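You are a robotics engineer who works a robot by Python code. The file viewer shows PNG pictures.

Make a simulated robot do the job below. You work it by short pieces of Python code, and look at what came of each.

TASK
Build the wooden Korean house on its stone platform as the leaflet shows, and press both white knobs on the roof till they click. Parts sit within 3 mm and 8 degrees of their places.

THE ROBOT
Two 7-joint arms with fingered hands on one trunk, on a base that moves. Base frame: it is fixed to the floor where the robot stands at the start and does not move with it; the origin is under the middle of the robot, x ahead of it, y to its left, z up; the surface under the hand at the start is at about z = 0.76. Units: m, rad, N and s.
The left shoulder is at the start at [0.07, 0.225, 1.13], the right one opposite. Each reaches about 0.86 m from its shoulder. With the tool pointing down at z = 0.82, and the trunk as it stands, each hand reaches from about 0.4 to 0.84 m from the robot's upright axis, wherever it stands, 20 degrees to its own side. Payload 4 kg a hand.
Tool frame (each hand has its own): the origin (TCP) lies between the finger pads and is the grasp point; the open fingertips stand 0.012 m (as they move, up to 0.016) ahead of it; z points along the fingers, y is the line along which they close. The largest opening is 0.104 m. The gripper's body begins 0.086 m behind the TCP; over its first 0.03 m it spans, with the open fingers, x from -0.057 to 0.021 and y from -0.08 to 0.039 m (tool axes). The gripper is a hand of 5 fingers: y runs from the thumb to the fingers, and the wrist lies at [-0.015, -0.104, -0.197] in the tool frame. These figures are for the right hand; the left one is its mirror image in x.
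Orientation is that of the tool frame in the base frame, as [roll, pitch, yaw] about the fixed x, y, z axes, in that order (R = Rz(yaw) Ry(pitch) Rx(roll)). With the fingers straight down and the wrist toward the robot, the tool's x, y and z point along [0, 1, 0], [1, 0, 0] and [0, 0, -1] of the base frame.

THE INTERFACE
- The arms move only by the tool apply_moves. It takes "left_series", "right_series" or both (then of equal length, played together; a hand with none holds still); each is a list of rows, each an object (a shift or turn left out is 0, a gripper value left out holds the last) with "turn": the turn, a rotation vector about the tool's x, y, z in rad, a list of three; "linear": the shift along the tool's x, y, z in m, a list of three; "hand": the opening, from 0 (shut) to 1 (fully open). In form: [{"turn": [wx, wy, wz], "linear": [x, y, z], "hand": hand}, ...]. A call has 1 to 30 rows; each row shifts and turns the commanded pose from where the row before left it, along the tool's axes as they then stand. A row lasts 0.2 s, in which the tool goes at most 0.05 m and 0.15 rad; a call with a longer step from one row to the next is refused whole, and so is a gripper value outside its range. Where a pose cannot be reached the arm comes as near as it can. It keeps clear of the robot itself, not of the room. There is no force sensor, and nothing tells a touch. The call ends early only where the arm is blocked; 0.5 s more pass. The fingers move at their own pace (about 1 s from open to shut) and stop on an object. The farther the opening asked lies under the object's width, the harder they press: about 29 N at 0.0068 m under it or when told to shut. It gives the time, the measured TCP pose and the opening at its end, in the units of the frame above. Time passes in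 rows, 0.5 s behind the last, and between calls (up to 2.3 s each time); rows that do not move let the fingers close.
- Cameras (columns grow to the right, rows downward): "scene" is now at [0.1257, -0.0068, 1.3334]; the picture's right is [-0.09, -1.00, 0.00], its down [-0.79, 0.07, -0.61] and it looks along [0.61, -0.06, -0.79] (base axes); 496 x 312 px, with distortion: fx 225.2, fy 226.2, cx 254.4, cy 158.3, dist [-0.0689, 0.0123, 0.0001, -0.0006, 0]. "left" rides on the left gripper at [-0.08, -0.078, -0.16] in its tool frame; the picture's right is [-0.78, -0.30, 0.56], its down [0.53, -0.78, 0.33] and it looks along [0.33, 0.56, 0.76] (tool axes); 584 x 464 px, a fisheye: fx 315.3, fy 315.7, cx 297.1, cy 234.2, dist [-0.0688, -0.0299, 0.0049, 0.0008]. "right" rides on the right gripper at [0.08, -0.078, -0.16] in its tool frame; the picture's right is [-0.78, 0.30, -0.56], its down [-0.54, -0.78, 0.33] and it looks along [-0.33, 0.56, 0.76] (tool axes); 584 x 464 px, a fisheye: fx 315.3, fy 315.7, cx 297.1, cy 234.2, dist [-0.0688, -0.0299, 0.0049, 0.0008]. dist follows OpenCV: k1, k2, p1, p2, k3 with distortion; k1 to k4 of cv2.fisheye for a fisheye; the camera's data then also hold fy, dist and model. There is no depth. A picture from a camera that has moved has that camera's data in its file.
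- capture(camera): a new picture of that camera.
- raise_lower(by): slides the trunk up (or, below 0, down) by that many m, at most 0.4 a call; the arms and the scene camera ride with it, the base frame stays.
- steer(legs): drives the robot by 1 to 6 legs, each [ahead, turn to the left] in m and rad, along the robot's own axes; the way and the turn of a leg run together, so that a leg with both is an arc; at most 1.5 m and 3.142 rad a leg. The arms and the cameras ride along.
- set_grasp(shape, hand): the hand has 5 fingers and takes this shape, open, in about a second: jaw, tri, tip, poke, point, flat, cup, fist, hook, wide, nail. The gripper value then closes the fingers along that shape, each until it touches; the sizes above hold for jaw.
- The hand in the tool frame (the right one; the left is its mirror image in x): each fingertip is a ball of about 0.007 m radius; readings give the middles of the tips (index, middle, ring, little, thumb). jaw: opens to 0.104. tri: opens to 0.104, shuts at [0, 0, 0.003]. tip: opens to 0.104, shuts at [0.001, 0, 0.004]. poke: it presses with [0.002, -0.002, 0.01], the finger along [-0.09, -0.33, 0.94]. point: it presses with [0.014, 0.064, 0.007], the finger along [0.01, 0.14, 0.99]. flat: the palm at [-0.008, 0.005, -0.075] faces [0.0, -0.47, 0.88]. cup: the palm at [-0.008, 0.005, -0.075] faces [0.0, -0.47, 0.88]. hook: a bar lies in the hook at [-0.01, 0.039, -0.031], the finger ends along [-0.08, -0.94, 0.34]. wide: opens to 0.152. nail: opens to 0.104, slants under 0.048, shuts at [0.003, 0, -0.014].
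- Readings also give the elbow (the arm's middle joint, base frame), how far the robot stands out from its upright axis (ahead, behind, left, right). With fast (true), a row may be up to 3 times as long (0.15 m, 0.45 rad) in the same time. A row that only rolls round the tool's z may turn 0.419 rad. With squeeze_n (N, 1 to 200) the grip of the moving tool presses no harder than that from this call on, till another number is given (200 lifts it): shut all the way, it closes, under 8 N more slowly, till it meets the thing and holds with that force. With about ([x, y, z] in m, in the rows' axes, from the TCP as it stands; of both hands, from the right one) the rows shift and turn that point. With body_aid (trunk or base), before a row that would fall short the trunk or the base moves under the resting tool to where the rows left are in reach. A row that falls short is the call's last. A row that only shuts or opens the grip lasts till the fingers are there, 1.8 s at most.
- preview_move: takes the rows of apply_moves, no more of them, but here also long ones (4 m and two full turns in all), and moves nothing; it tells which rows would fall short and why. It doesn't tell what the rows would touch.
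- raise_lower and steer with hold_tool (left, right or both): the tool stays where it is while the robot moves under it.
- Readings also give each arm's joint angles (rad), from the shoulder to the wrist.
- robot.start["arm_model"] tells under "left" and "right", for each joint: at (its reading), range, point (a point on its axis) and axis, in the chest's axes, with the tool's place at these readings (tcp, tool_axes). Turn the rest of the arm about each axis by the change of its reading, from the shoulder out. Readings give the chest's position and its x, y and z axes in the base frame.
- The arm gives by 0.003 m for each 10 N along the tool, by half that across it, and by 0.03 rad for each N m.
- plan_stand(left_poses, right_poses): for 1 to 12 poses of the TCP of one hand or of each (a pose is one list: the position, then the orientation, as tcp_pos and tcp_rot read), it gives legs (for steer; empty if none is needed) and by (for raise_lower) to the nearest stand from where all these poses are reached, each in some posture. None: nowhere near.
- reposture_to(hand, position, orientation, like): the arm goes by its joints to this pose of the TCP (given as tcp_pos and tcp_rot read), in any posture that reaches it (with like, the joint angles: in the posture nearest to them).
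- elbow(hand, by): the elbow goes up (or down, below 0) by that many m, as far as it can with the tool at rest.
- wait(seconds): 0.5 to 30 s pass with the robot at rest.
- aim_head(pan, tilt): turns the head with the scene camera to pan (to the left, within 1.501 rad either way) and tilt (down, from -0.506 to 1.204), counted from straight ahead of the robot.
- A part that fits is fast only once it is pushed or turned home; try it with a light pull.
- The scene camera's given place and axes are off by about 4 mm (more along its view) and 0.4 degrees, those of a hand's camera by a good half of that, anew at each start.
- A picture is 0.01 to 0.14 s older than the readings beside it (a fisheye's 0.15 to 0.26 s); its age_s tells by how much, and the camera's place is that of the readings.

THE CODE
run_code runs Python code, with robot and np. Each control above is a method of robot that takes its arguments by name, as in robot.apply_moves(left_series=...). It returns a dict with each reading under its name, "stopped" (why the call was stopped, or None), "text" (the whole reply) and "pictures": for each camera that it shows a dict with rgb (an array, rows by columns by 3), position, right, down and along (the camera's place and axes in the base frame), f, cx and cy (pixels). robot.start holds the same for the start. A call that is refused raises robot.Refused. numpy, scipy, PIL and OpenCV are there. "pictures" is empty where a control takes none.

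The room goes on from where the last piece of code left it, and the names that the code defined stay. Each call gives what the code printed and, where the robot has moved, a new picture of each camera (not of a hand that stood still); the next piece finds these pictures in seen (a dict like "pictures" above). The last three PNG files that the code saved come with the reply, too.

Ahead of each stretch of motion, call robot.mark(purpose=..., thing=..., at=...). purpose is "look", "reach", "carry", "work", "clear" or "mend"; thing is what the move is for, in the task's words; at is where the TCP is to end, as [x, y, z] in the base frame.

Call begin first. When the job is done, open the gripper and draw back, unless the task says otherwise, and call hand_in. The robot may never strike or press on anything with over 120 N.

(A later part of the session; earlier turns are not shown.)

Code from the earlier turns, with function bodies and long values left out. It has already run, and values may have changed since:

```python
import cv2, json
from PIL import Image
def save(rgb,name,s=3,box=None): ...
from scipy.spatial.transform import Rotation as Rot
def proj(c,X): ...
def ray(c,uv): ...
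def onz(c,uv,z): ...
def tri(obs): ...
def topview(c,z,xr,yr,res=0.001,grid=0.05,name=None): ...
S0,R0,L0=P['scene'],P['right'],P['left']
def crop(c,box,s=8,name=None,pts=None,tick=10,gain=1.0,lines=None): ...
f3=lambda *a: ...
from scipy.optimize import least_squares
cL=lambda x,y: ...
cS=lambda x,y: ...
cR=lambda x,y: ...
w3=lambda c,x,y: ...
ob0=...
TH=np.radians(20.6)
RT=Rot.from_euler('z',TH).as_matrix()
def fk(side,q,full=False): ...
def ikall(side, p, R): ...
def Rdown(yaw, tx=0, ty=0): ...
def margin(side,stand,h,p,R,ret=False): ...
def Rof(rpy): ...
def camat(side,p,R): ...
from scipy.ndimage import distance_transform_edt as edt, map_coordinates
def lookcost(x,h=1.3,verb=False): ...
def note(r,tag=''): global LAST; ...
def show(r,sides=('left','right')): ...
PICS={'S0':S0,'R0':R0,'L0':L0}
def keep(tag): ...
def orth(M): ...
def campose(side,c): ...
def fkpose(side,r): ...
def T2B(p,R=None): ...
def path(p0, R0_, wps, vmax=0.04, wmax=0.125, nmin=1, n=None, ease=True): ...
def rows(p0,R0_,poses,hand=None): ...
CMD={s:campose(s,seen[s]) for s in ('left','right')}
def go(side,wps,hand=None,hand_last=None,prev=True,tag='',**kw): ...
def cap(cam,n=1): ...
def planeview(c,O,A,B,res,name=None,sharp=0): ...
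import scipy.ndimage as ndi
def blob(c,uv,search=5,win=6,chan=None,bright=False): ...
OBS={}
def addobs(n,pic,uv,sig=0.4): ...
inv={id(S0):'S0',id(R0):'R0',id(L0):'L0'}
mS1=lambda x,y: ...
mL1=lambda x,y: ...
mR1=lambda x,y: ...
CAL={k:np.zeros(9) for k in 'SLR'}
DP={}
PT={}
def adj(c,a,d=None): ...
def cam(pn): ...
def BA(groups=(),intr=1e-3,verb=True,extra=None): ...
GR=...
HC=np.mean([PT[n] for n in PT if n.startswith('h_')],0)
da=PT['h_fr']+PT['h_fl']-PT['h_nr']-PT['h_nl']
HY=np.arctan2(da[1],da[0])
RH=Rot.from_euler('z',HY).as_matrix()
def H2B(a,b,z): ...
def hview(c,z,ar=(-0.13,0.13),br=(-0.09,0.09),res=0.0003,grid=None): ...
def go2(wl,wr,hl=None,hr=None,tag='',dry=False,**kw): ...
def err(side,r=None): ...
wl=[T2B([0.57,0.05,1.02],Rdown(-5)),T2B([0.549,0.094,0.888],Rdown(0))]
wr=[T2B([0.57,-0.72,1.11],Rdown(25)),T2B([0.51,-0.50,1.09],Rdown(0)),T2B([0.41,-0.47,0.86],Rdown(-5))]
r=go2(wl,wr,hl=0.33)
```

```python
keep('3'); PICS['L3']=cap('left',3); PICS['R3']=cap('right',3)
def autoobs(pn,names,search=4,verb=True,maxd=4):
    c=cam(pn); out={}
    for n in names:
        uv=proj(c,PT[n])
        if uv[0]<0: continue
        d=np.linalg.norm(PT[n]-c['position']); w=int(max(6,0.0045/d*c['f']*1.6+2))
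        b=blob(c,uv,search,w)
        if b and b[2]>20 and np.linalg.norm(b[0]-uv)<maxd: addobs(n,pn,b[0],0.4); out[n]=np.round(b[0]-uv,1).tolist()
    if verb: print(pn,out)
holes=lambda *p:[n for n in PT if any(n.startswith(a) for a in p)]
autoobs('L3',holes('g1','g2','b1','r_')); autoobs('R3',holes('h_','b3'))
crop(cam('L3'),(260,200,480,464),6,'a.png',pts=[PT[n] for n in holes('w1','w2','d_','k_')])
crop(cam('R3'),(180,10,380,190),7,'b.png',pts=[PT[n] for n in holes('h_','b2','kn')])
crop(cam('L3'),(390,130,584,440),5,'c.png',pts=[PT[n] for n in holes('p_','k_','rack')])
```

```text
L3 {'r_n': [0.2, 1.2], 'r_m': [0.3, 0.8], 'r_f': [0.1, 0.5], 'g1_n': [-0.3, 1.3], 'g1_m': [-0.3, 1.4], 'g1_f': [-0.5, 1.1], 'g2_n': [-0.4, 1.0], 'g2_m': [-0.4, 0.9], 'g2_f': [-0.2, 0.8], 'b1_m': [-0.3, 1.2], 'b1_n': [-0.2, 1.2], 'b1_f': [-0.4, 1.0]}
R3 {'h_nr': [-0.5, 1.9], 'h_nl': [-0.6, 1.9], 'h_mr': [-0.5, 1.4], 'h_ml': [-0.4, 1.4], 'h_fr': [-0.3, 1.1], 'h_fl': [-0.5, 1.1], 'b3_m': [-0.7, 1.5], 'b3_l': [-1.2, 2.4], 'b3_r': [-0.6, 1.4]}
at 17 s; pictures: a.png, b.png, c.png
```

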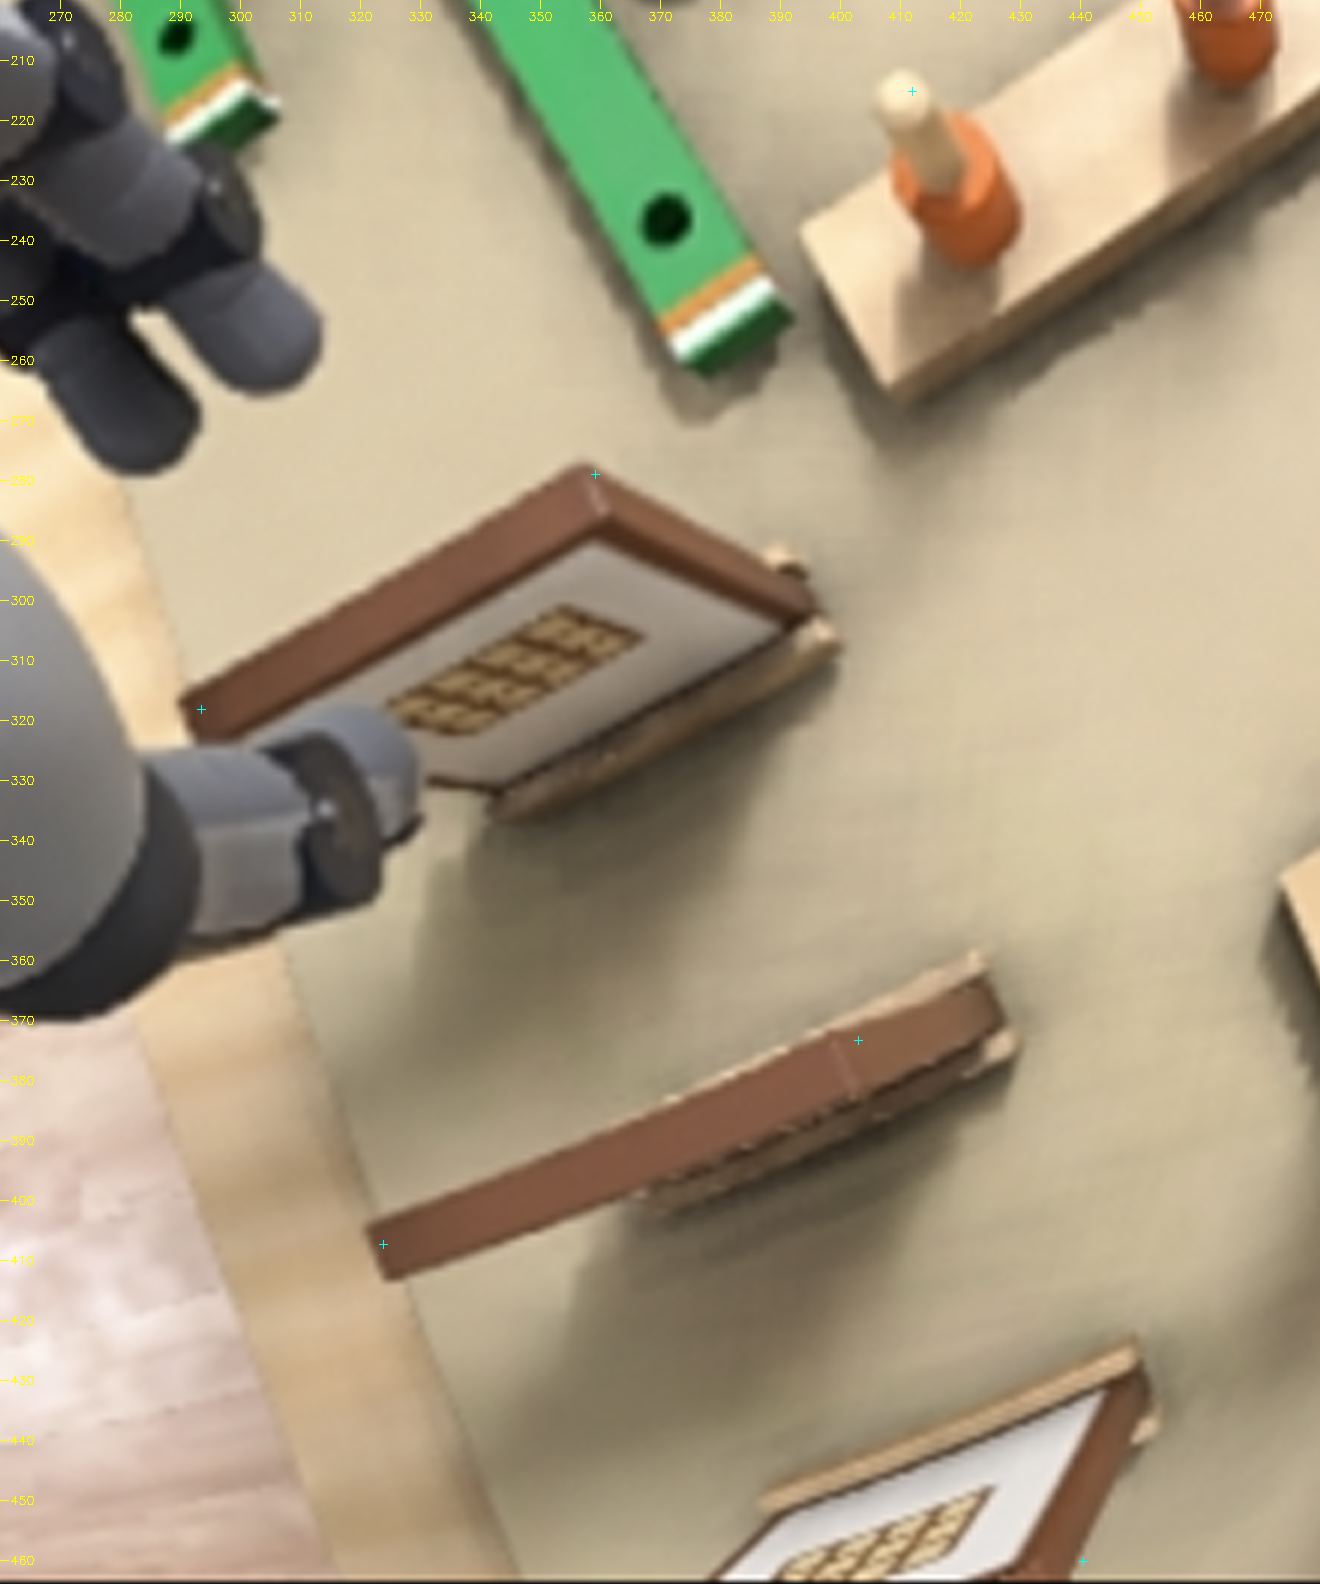

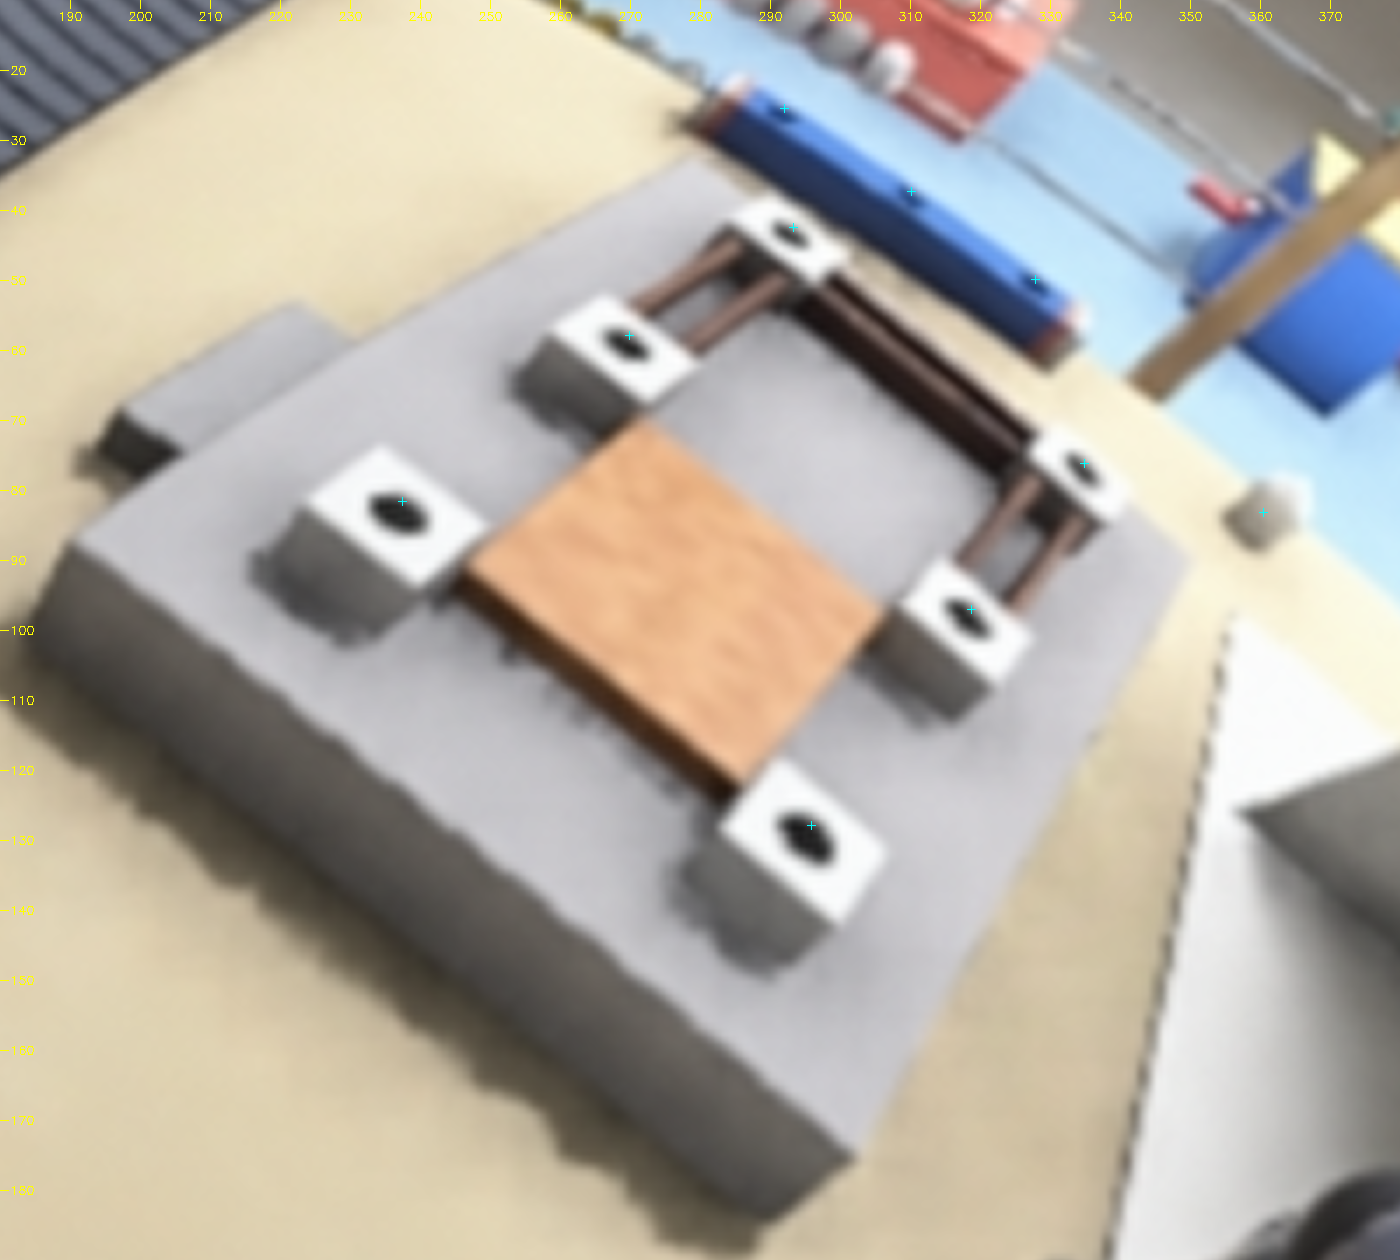

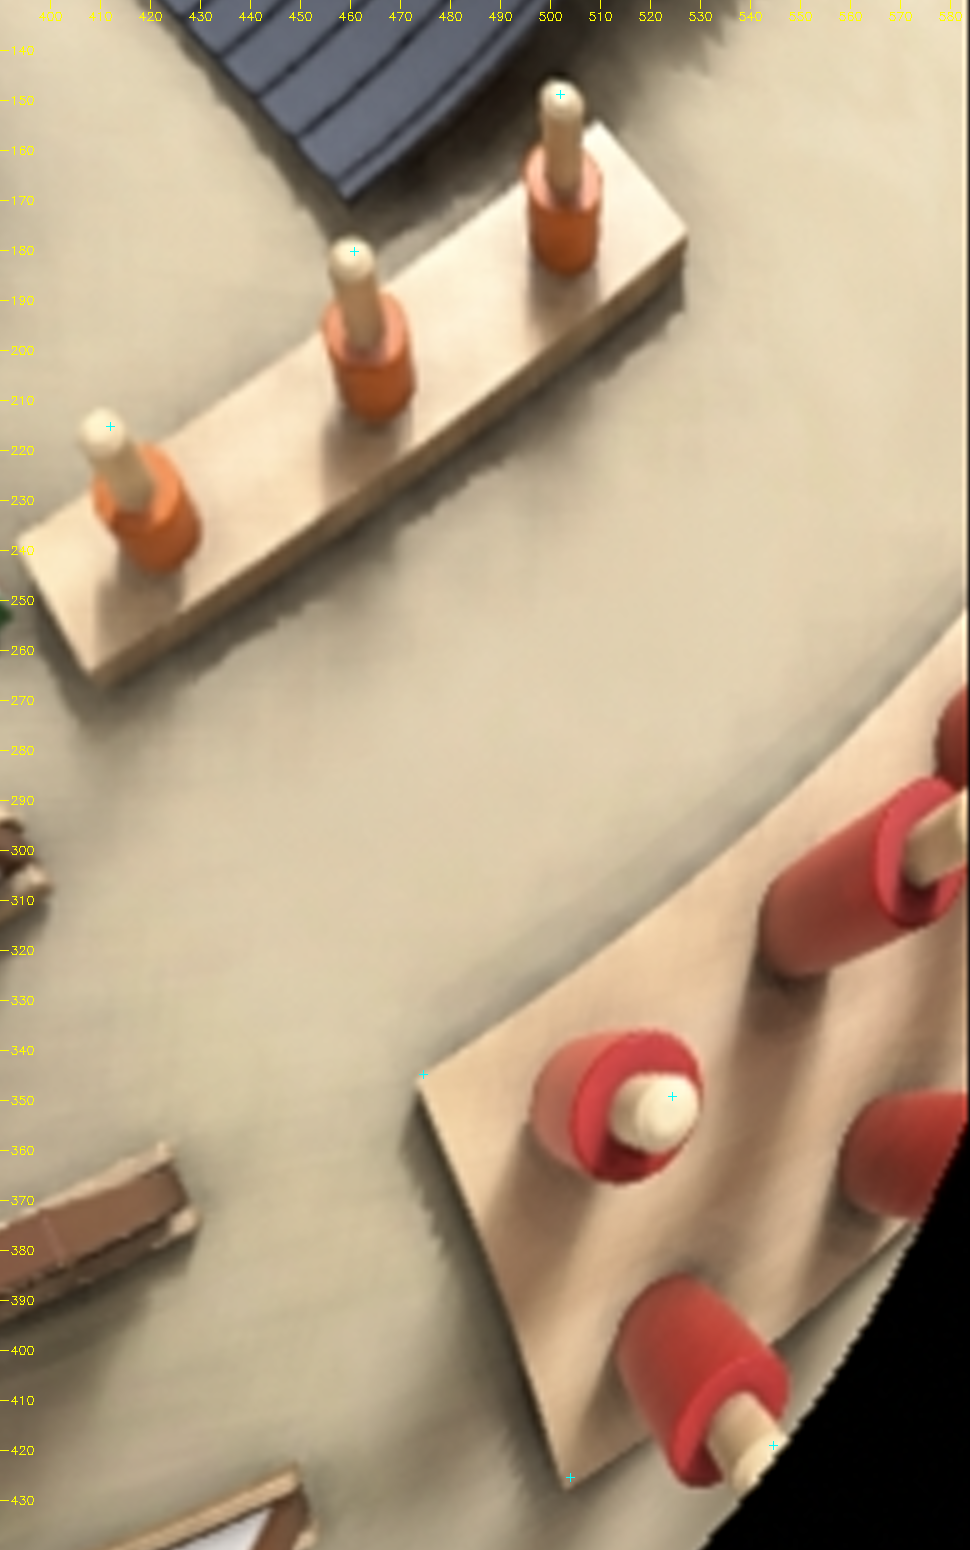

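```python
mA=lambda x,y:np.array([260+x/6,200+y/6]); mC=lambda x,y:np.array([390+x/5,130+y/5])
for n,xy in {'w1_l':(189,722),'w1_r':(596,490),'d_l':(375,1253),'d_r':(846,1066)}.items(): addobs(n,'L3',mA(*xy),0.5)
for n,xy in {'k_r':(561,100),'k_m':(352,259),'k_l':(103,432),'p_fl':(664,1112),'rack_fl':(416,1082),'rack_nl':(567,1487)}.items(): addobs(n,'L3',mC(*xy),0.6)
addobs('kn1','R3',[180+1270/7,10+510/7],0.8)
for n in ('w1_l','w1_r','d_l','d_r','w2_l','w2_r'):
    for p in ('L0','S0','S1'):
        if p in OBS[n]: OBS[n][p]=(OBS[n][p][0],0.9)
BA(GR)
for n in holes('w1','w2','d_','h_','p_','k_','g1','b1','kn'): print(n,np.round(RT.T@PT[n],4))
c=cam('L3'); z=PT['w1_l'][2]
for xy in [(178,698),(585,462),(607,515),(198,746),(365,1226),(385,1281),(834,1032),(858,1098)]: print(np.round(RT.T@onz(c,mA(*xy),z),4))
print(campose('left',PICS['L3'])[0]-CMD['left'][0])
```

```text
cost 37.400407237012566 330
S [ 0.5 -0.3  6.7 -0.4  4.9 -1.9 -0. ] [-0. -0.]
L [0.4 0.6 1.3 1.3 1.5 1.5 0. ] [0. 0.]
R [ 1.4  1.3 -3.   0.1 -0.5 -0.4  0. ] [-0.  0.]
L0 [-0.3  0.7  0.3  0.3 -0.4  0.1] rms 0.36 []
L1 [-0.2 -0.1 -0.5 -0.2  0.7 -0.7] rms 0.46 []
L3 [ 0.6 -0.3 -0.1 -0.1 -0.3  0.4] rms 0.22 []
R0 [-1.2 -0.5 -0.3  0.2  0.1 -1.1] rms 0.39 []
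R1 [ 0.1 -0.1  0.  -0.2  0.2  1.3] rms 0.33 []
R2 [ 0.2 -0.2  0.1 -0.1 -0.2 -0.3] rms 0.24 []
R3 [ 0.7  0.6  0.5  0.4 -0.2  0.2] rms 0.31 []
S0 [-0.3 -0.2  0.4 -0.4  0.1  0.1] rms 0.38 []
S1 [ 0.4  0.1 -0.5  0.2 -0.1 -0.2] rms 0.49 []
h_nr [ 0.6014 -0.4558  0.8067]
h_nl [ 0.6144 -0.3717  0.8067]
h_mr [ 0.6858 -0.4687  0.8067]
h_ml [ 0.6988 -0.3847  0.8067]
h_fr [ 0.7697 -0.4818  0.8067]
h_fl [ 0.7833 -0.3976  0.8067]
g1_n [0.6132 0.058  0.7789]
g1_m [0.6987 0.0616 0.7789]
g1_f [0.7841 0.0651 0.7789]
b1_m [0.7252 0.0224 0.7847]
b1_n [0.6825 0.0247 0.7847]
b1_f [0.7678 0.0199 0.7847]
p_fr [ 0.4531 -0.1064  0.8849]
p_fm [ 0.4531 -0.0564  0.885 ]
p_fl [ 0.4528 -0.0054  0.8851]
p_nr [ 0.4031 -0.1063  0.8851]
p_nm [ 0.403  -0.0563  0.8851]
p_nl [ 0.4027 -0.0062  0.885 ]
k_r [ 0.584  -0.0858  0.8258]
k_m [ 0.5838 -0.0359  0.8255]
k_l [0.5837 0.0143 0.8256]
w1_l [0.5477 0.1236 0.8582]
w1_r [0.5478 0.0659 0.8581]
d_l [0.4776 0.1241 0.858 ]
d_r [0.4772 0.0657 0.8584]
w2_l [0.4072 0.1234 0.8581]
w2_r [0.4073 0.0626 0.8583]
kn1 [ 0.8844 -0.5525  0.7763]
kn2 [ 0.8937 -0.742   0.7765]
[0.5513 0.1241 0.8582]
[0.5512 0.0656 0.8582]
[0.5444 0.0658 0.8582]
[0.5444 0.1236 0.8582]
[0.4812 0.1239 0.8582]
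[0.4739 0.124  0.8582]
[0.4811 0.0656 0.8582]
[0.4733 0.0659 0.8582]
[ 0.00032795 -0.00036623 -0.00121079]
at 17 s; pictures: none, as the robot has not moved
```

```python
def grip(side,h,n=None,tag=''):
    kw={} if n is None else {'squeeze_n':n}
    r=note(robot.apply_moves(**{side+'_series':[{'hand':float(h)}]},**kw),tag); print('open',r[side+'_opening'],r[side+'_fingertips']); return r
p,R=T2B([0.5478,0.095,0.847],Rdown(0))
robot.mark(purpose='reach',thing='window wall',at=list(p))
go('left',[(p,R)],hand=0.25,vmax=0.025); err('left')
grip('left',0,12)
PICS['L4']=cap('left',2)
robot.mark(purpose='carry',thing='window wall',at=list(H2B(0.085,0,0.87)))
go('left',[(p+[0,0,0.05],R)],vmax=0.02); err('left'); print(LAST['left_fingertips'])
PICS['L5']=cap('left',2)
Image.fromarray(np.hstack([crop(PICS[k],(250,200,410,380),5) for k in ('L4','L5')])).save('a.png')
```

```text
left read-cmd mm [-0.1  0.9  0.7] fk-cmd [-0.5 -0.2  0.3] rot mrad [-1.   4.6 -3.3] open 0.0253
open 0.0057 [[-0.0093, 0.0094, 0.0038], [0.0082, 0.0091, 0.0042], [0.0258, -0.007, -0.0546], [0.0363, -0.0086, -0.0631], [-0.0006, -0.0119, 0.0029]]
left read-cmd mm [0.6 1.8 0.3] fk-cmd [0.1 0.6 1.3] rot mrad [-1.   4.6 -3.3] open 0.0027
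[[-0.0076, 0.0081, 0.0035], [0.0092, 0.009, 0.0045], [0.025, -0.0054, -0.0654], [0.0374, -0.0058, -0.07], [0.0001, -0.0099, 0.0029]]
at 21 s; pictures: scene, left, a.png
```

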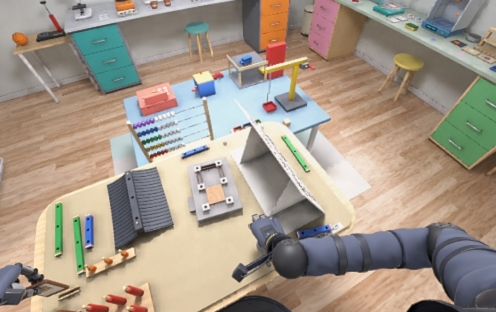

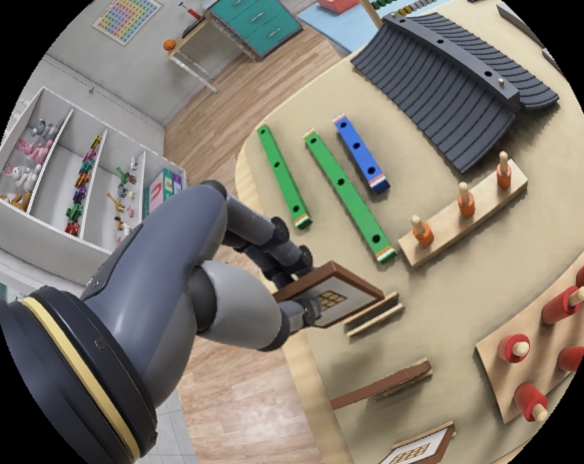

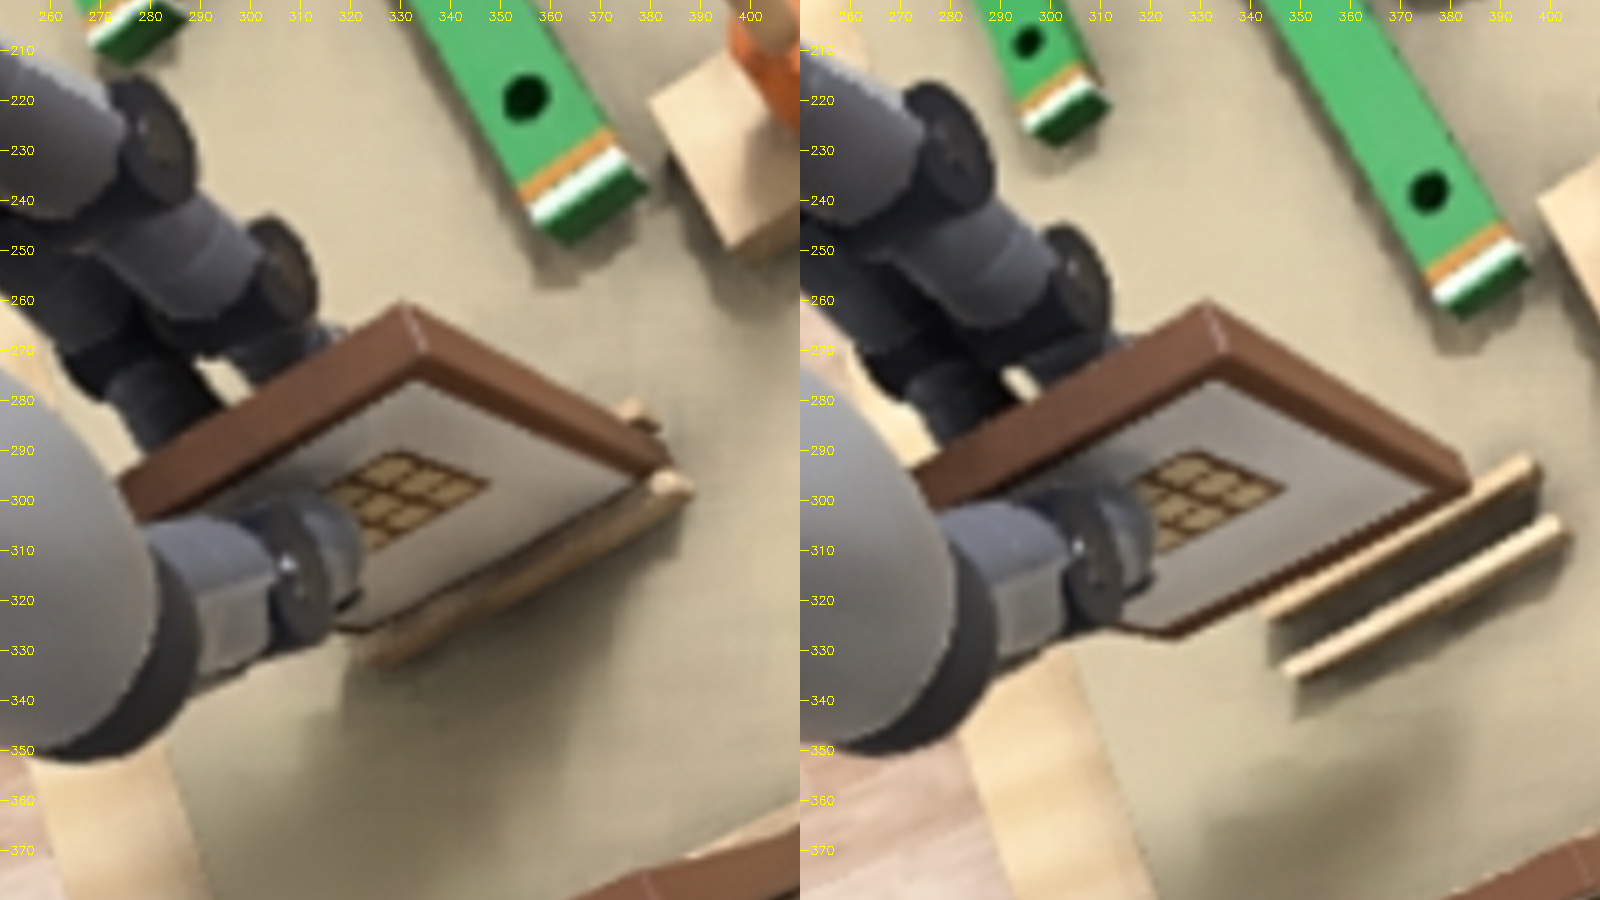

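```python
def sethouse():
    global HC,HY,RH,HYD
    HC=np.mean([PT[n] for n in PT if n.startswith('h_')],0)
    P_=np.array([PT['h_'+a+b]-HC for a in 'nmf' for b in 'rl'])[:,:2]; M_=np.array([[a,b] for a in (-.085,0,.085) for b in (-.0425,.0425)])
    HY=np.arctan2((M_[:,0]*P_[:,1]-M_[:,1]*P_[:,0]).sum(),(M_*P_).sum()); RH=Rot.from_euler('z',HY).as_matrix(); HYD=np.degrees(HY-TH)
    print('house',np.round(RT.T@HC,4),HYD,'scale',np.sqrt((P_**2).sum()/(M_**2).sum()))
sethouse()
def HP(a,b,z,yaw,tx=0,ty=0): return H2B(a,b,z),RH@Rdown(yaw,tx,ty)
wp=[T2B([0.555,0.07,0.95],Rdown(0)),T2B([0.72,-0.33,0.96],Rdown(-7)),HP(0.085,0.0,0.93,0),HP(0.085,0.0,0.894,0)]
robot.mark(purpose='carry',thing='window wall',at=list(H2B(0.085,0,0.871)))
r=go('left',wp); show(r,['left']); err('left')
PICS['L6']=cap('left',2); PICS['R6']=cap('right',2)
crop(cam('L6'),(260,200,460,420),6,'a.png'); crop(cam('R6'),(230,0,390,150),8,'b.png')
```

```text
house [ 0.6922 -0.4267  0.8067] -8.808287478795899 scale 1.0031474178834943
left [0.881, -0.1384, 0.8935] T [ 0.776  -0.4395  0.8935] [3.14, 0.004, 1.775] 0.0022 q [0.663, 0.143, -0.63, 1.199, 0.028, -1.216, 0.799] elb [ 0.478 -0.171  1.072]
t 25.1 [0.2128, -0.2421, -0.024] [0.215, -0.2457, 1.3207]
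left read-cmd mm [-0.3  0.2 -0.5] fk-cmd [-0.  -0.3 -0.3] rot mrad [-4.2 -1.  -1.6] open 0.0022
at 25 s; pictures: scene, left, a.png, b.png
```

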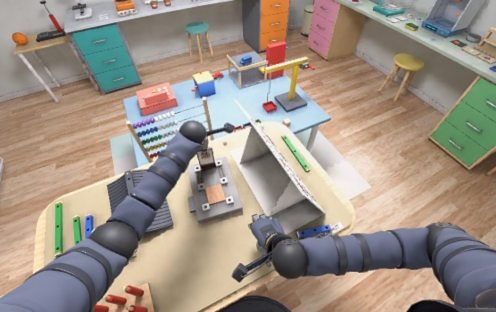

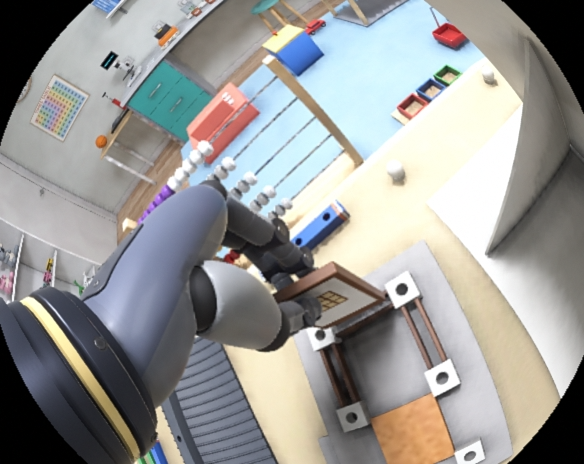

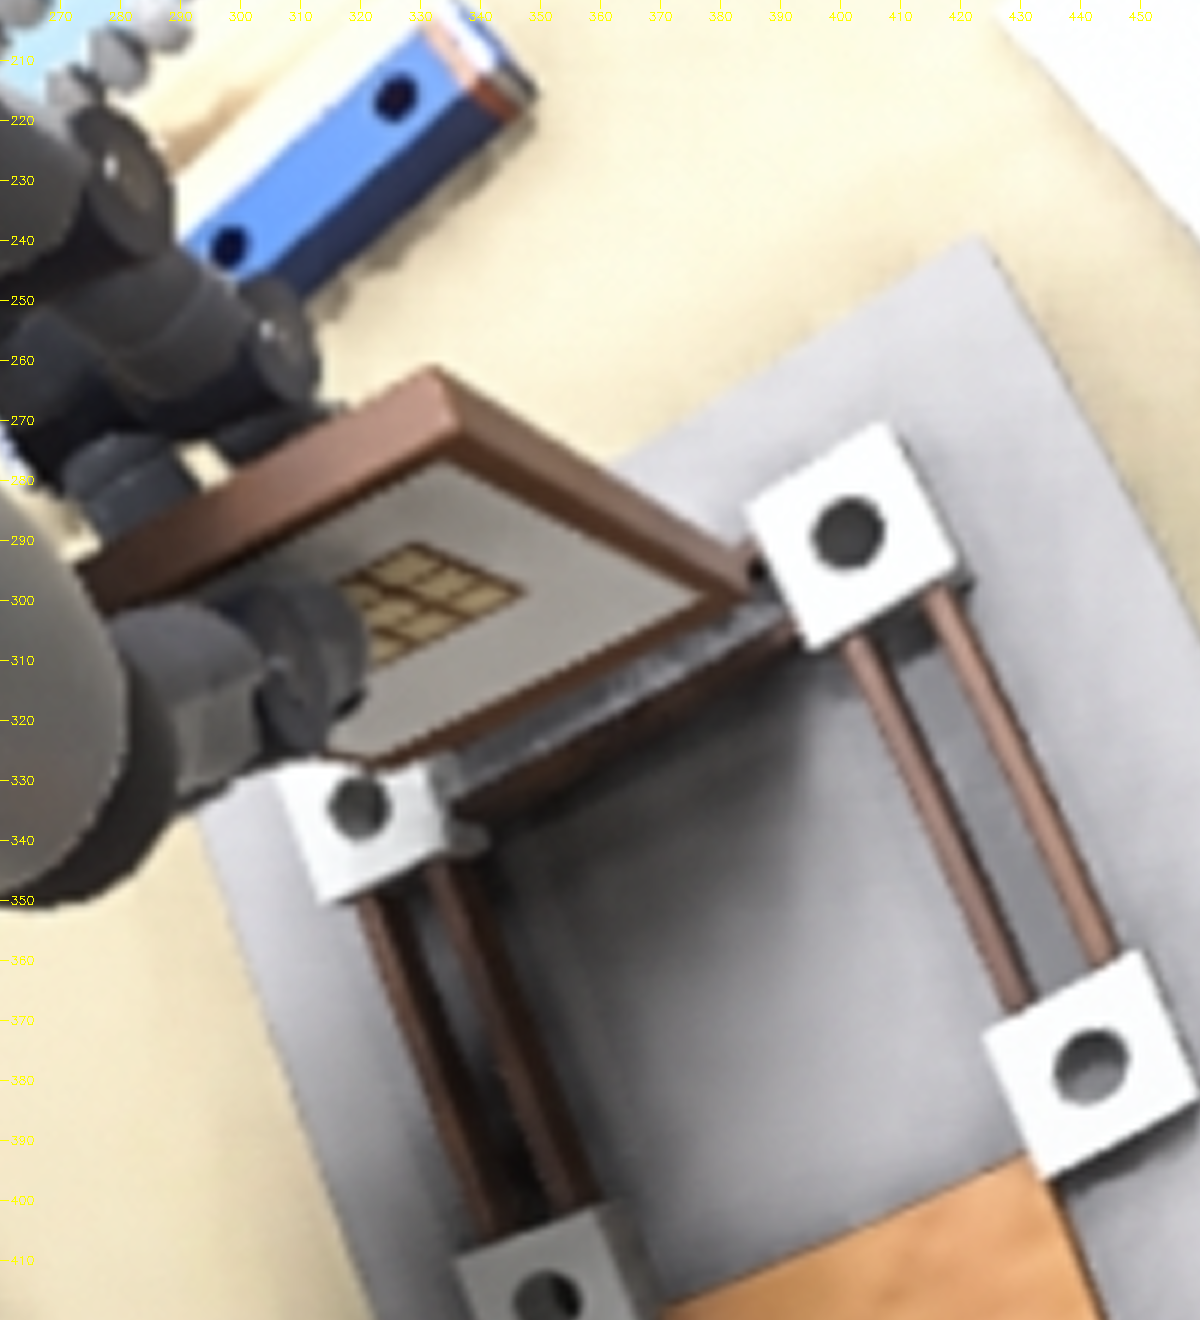

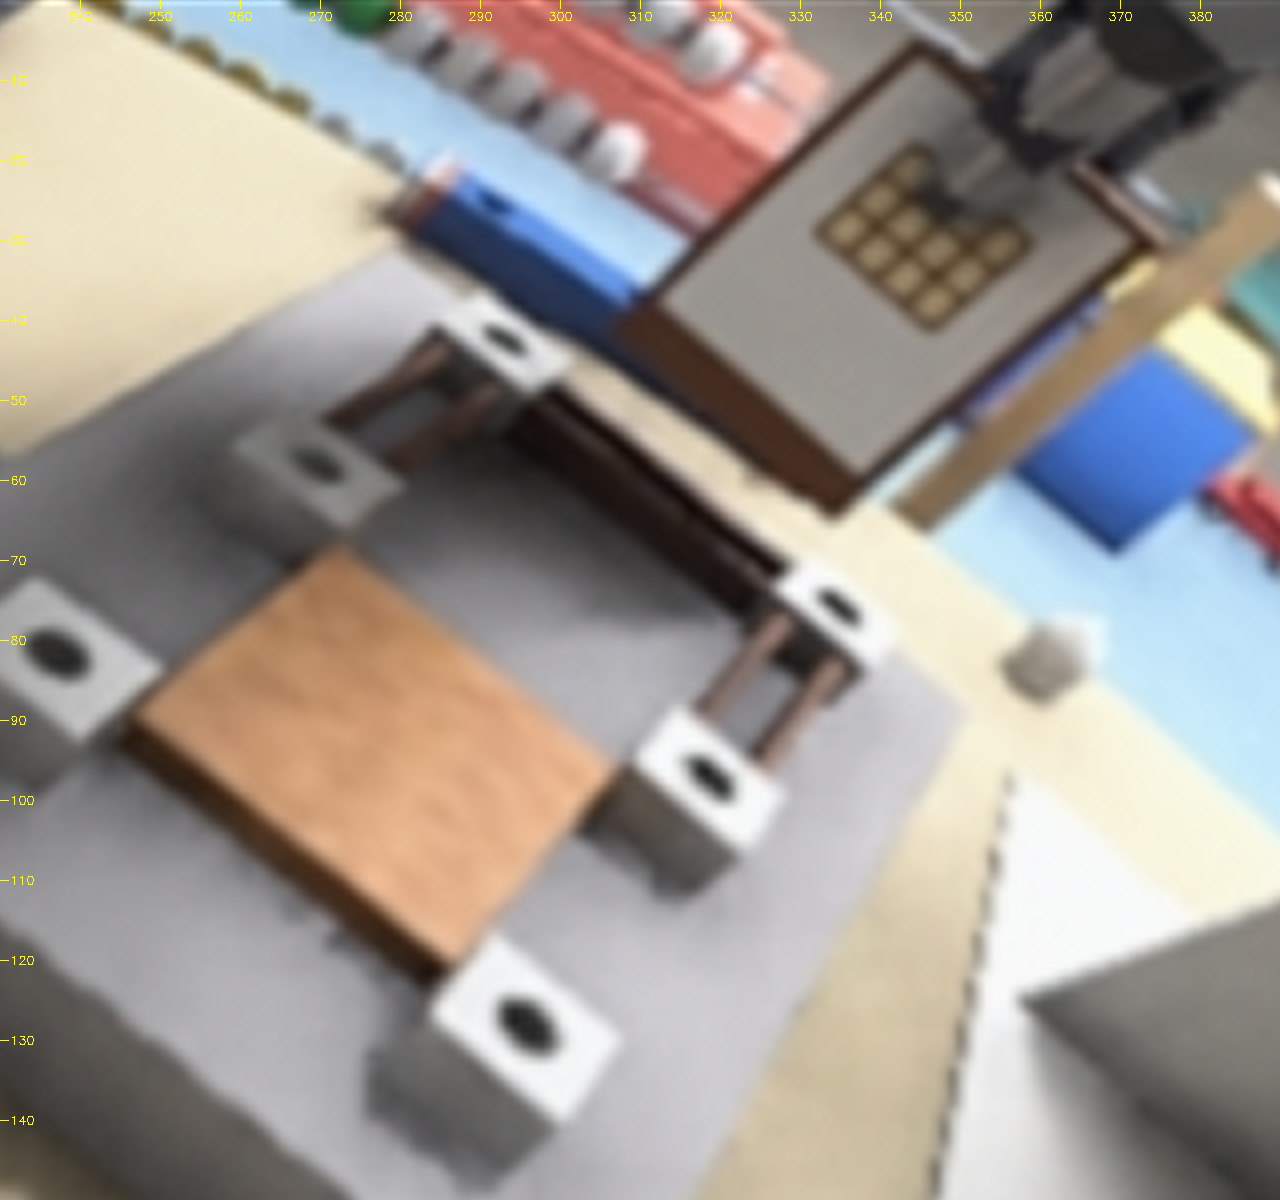

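```python
def seg(A,B,n=8,m=0.12):
    A=np.array(A,float);B=np.array(B,float);t=np.linspace(m,1-m,n)[:,None]; return A+t*(B-A),np.tile((B-A)/np.linalg.norm(B-A),(n,1))
def circ(C,r,n=16,R=np.eye(3),a0=0,a1=360):
    t=np.radians(np.linspace(a0,a1,n,endpoint=(a1-a0)<360)); return np.array(C)+r*np.c_[np.cos(t),np.sin(t),0*t]@R.T,np.c_[-np.sin(t),np.cos(t),0*t]@R.T
def cat(L): return np.vstack([l[0] for l in L]),np.vstack([l[1] for l in L])
def findedge(c,uv,nn,rad):
    if 'fl' not in c or c['fl'][0] is not c['rgb']: c['fl']=(c['rgb'],[ndi.spline_filter(c['rgb'][...,k].astype(float),3) for k in range(3)])
    s=np.arange(-rad-0.75,rad+0.76,0.125); tn=np.c_[-nn[:,1],nn[:,0]]; prof=0
    for o in (-0.8,0,0.8):
        q=uv[:,None,:]+s[None,:,None]*nn[:,None,:]+o*tn[:,None,:]
        prof=prof+np.stack([map_coordinates(c['fl'][1][k],[q[...,1],q[...,0]],order=3,prefilter=False,mode='nearest') for k in range(3)],-1)/3
    g=np.linalg.norm(prof[:,10:]-prof[:,:-10],axis=2); sm=(s[10:]+s[:-10])/2
    pk=(g[:,1:-1]>=g[:,:-2])&(g[:,1:-1]>=g[:,2:]); sc=np.where(pk,np.minimum(g[:,1:-1],70)*np.exp(-0.5*(sm[1:-1]/(rad*0.7))**2),0); i=sc.argmax(1)
    k=np.arange(len(uv)); gm=g[k,i+1]*(sc[k,i]>0)
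    return uv+sm[i+1][:,None]*nn,gm
_FL={}
def efit(fn,x0,sig,rads=(4,2.5,1.5,1.2),gmin=14,sp=0.35,extra=None):
    x=np.array(x0,float);x0=x.copy();sig=np.array(sig,float)
    for rad in rads:
        data=[]
        for c,X,Tn in fn(x):
            k=id(c['rgb'])
            if k in _FL and _FL[k][0] is c['rgb']: c['fl']=_FL[k]
            uv=proj(c,X); t=proj(c,X+Tn*1e-4)-uv; t/=np.linalg.norm(t,axis=1)[:,None]+1e-12; nn=np.c_[-t[:,1],t[:,0]]
            e,g=findedge(c,uv,nn,rad); _FL[k]=c['fl']; H,W=c['rgb'].shape[:2]
            ok=(g>gmin)&(uv[:,0]>2)&(uv[:,1]>2)&(uv[:,0]<W-3)&(uv[:,1]<H-3)
            if c['model']=='fisheye': ok&=np.hypot(uv[:,0]-297,uv[:,1]-234)<318
            if c.get('mask') is not None: ok&=c['mask'][np.clip(uv[:,1].astype(int),0,H-1),np.clip(uv[:,0].astype(int),0,W-1)]==0
            data.append((e,nn,ok))
        def rr(x): return [((proj(c,X)-e)*nn).sum(1)[ok] for (c,X,Tn),(e,nn,ok) in zip(fn(x),data)]
        cc=max(0.35,rad*0.3)
        def res(x):
            r=np.concatenate(rr(x)); r=np.sign(r)*cc*np.sqrt(np.log1p((r/cc)**2))/sp
            return np.r_[r,(x-x0)/sig,extra(x) if extra else []]
        o=least_squares(res,x,x_scale=np.minimum(sig,1e-2),max_nfev=12); x=o.x
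    sd=np.sqrt(np.diag(np.linalg.inv(o.jac.T@o.jac)))
    return x,sd,[(int(d[2].sum()),len(d[2]),round(float(np.median(np.abs(r))),2) if len(r) else None) for d,r in zip(data,rr(x))]
def setmask(pn,polys):
    m=np.zeros(PICS[pn]['rgb'].shape[:2],np.uint8)
    for p in polys: cv2.fillPoly(m,[np.array(p,np.int32)],1)
    PICS[pn]['mask']=m
LMASK=[[(0,464),(0,290),(120,220),(205,178),(240,192),(288,215),(312,245),(316,262),(275,290),(280,303),(305,297),(322,305),(322,320),(312,328),(270,353),(200,345),(160,420),(160,464)]]
HOLES={a+b:(aa,bb) for a,aa in zip('nmf',(-.085,0,.085)) for b,bb in zip('rl',(-.0425,.0425))}
def stones(which,hs=0.012,hr=0.005,holes=True):
    L=[]
    for k in which:
        a,b=HOLES[k]; q=[H2B(a+i*hs,b+j*hs,HC[2]) for i,j in ((-1,-1),(1,-1),(1,1),(-1,1))]
        L+=[seg(q[i],q[(i+1)%4],5,0.18) for i in range(4)]
        if holes: L.append(circ(H2B(a,b,HC[2]),hr,12))
    return cat(L)
def register(pn,which=HOLES,holes=True,rads=(4,2.5,1.5,1.2)):
    c0=adj(PICS[pn],CAL[pn[0]])
    fn=lambda x:[(adj(c0,np.zeros(9),x[:6]),)+stones(which,x[6],x[7],holes)]
    x,sd,info=efit(fn,np.r_[np.zeros(6),0.012,0.005],[.0015]*3+[.002]*3+[.0005,.0005],rads)
    DP[pn]=x[:6]; print(pn,'reg',np.round(x*1e3,2),info)
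def boxedges(c,p,R,h,n=8,skip=()):
    # visible edges (decided by camera position)
    h=np.array(h);q=R.T@(c['position']-p); L=[]
    for ax in range(3):
        i,j=[k for k in range(3) if k!=ax]
        for si in (-1,1):
            for sj in (-1,1):
                if (si*q[i]>h[i] or sj*q[j]>h[j]) and (ax,si,sj) not in skip:
                    A=np.zeros(3);A[i]=si*h[i];A[j]=sj*h[j];B=A.copy();A[ax]=-h[ax];B[ax]=h[ax]; L.append((A,B,ax,si,sj,(si*q[i]>h[i])!=(sj*q[j]>h[j])))
    return L
def boxlines(c,p,R,h): return [np.linspace(p+R@e[0],p+R@e[1],8) for e in boxedges(c,p,R,h)]
setmask('L6',LMASK)
register('L6',['fr','mr','ml','nr','fl']); register('R6')
HW=np.array([0.0035,0.029,0.045])
def fitbox(pns,p0,R0_,h,sig=(.002,.002,.002,.03,.03,.03),sil=True,hs=(2e-4,2e-4,5e-4),rads=(4,2.5,1.5,1.2),skip={}):
    cs=[cam(p) for p in pns]; E=[[e for e in boxedges(c,p0,R0_,h,skip=skip.get(pn,())) if e[5] or not sil] for c,pn in zip(cs,pns)]
    def fn(x):
        p=p0+x[:3];R=Rot.from_rotvec(x[3:6]).as_matrix()@R0_; s=x[6:]/h
        return [(c,)+cat([seg(p+R@(e[0]*s),p+R@(e[1]*s),max(3,int(h[e[2]]/0.0025)),0.1 if h[e[2]]>0.01 else 0.3) for e in es]) for c,es in zip(cs,E)]
    x,sd,info=efit(fn,np.r_[np.zeros(6),h],np.r_[sig,hs],rads); print('fit',np.round(x*1e3,1),'sd',np.round(sd*1e3,1),info)
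    return p0+x[:3],Rot.from_rotvec(x[3:6]).as_matrix()@R0_,x[6:]
def inH(p): return np.round((RH.T@(p-HC))*1e3,1)
def angH(R,Rn=np.eye(3)): return np.round(np.degrees(Rot.from_matrix(RH.T@R@Rn.T).as_rotvec()),2)
pw,Rw,hw=fitbox(['L6','R6'],H2B(0.085,0,0.86),RH,HW)
print('centre',inH(pw),'bottom',inH(pw-Rw[:,2]*hw[2]),'ang',angH(Rw))
def ov(pn,box,s,L=None,pts=None,name=None,gain=1.3): return crop(cam(pn),box,s,name,pts=pts,lines=L,gain=gain)
def stonelines(): return [np.array([H2B(a+i*.012,b+j*.012,HC[2]) for i,j in ((-1,-1),(1,-1),(1,1),(-1,1),(-1,-1))]) for a,b in HOLES.values()]
ov('L6',(260,240,460,400),7,boxlines(cam('L6'),pw,Rw,hw)+stonelines(),name='a.png'); ov('R6',(250,0,390,120),9,boxlines(cam('R6'),pw,Rw,hw)+stonelines(),name='b.png')
Image.fromarray(hview(cam('L6'),HC[2]-0.004,(-0.02,0.11),(-0.07,0.07),0.00015)).save('c.png')
```

```text
L6 reg [ 2.44 -2.46  6.28  1.6   0.53 -0.51 12.03  5.26] [(146, 160, 0.08)]
R6 reg [ 1.72  0.1  -1.92  0.85  1.07 -0.96 12.18  4.7 ] [(187, 192, 0.16)]
fit [  0.3  -1.2   4.    8.9  44.2 -30.9   3.8  29.   45. ] sd [0.1 0.1 0.3 3.2 4.7 6.2 0.2 0.1 0.2] [(33, 64, 0.33), (57, 64, 0.16)]
centre [85.  -1.2 57.2] bottom [83.1 -0.4 12.3] ang [ 1.02  2.38 -1.77]
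at 25 s; pictures: a.png, b.png, c.png
```

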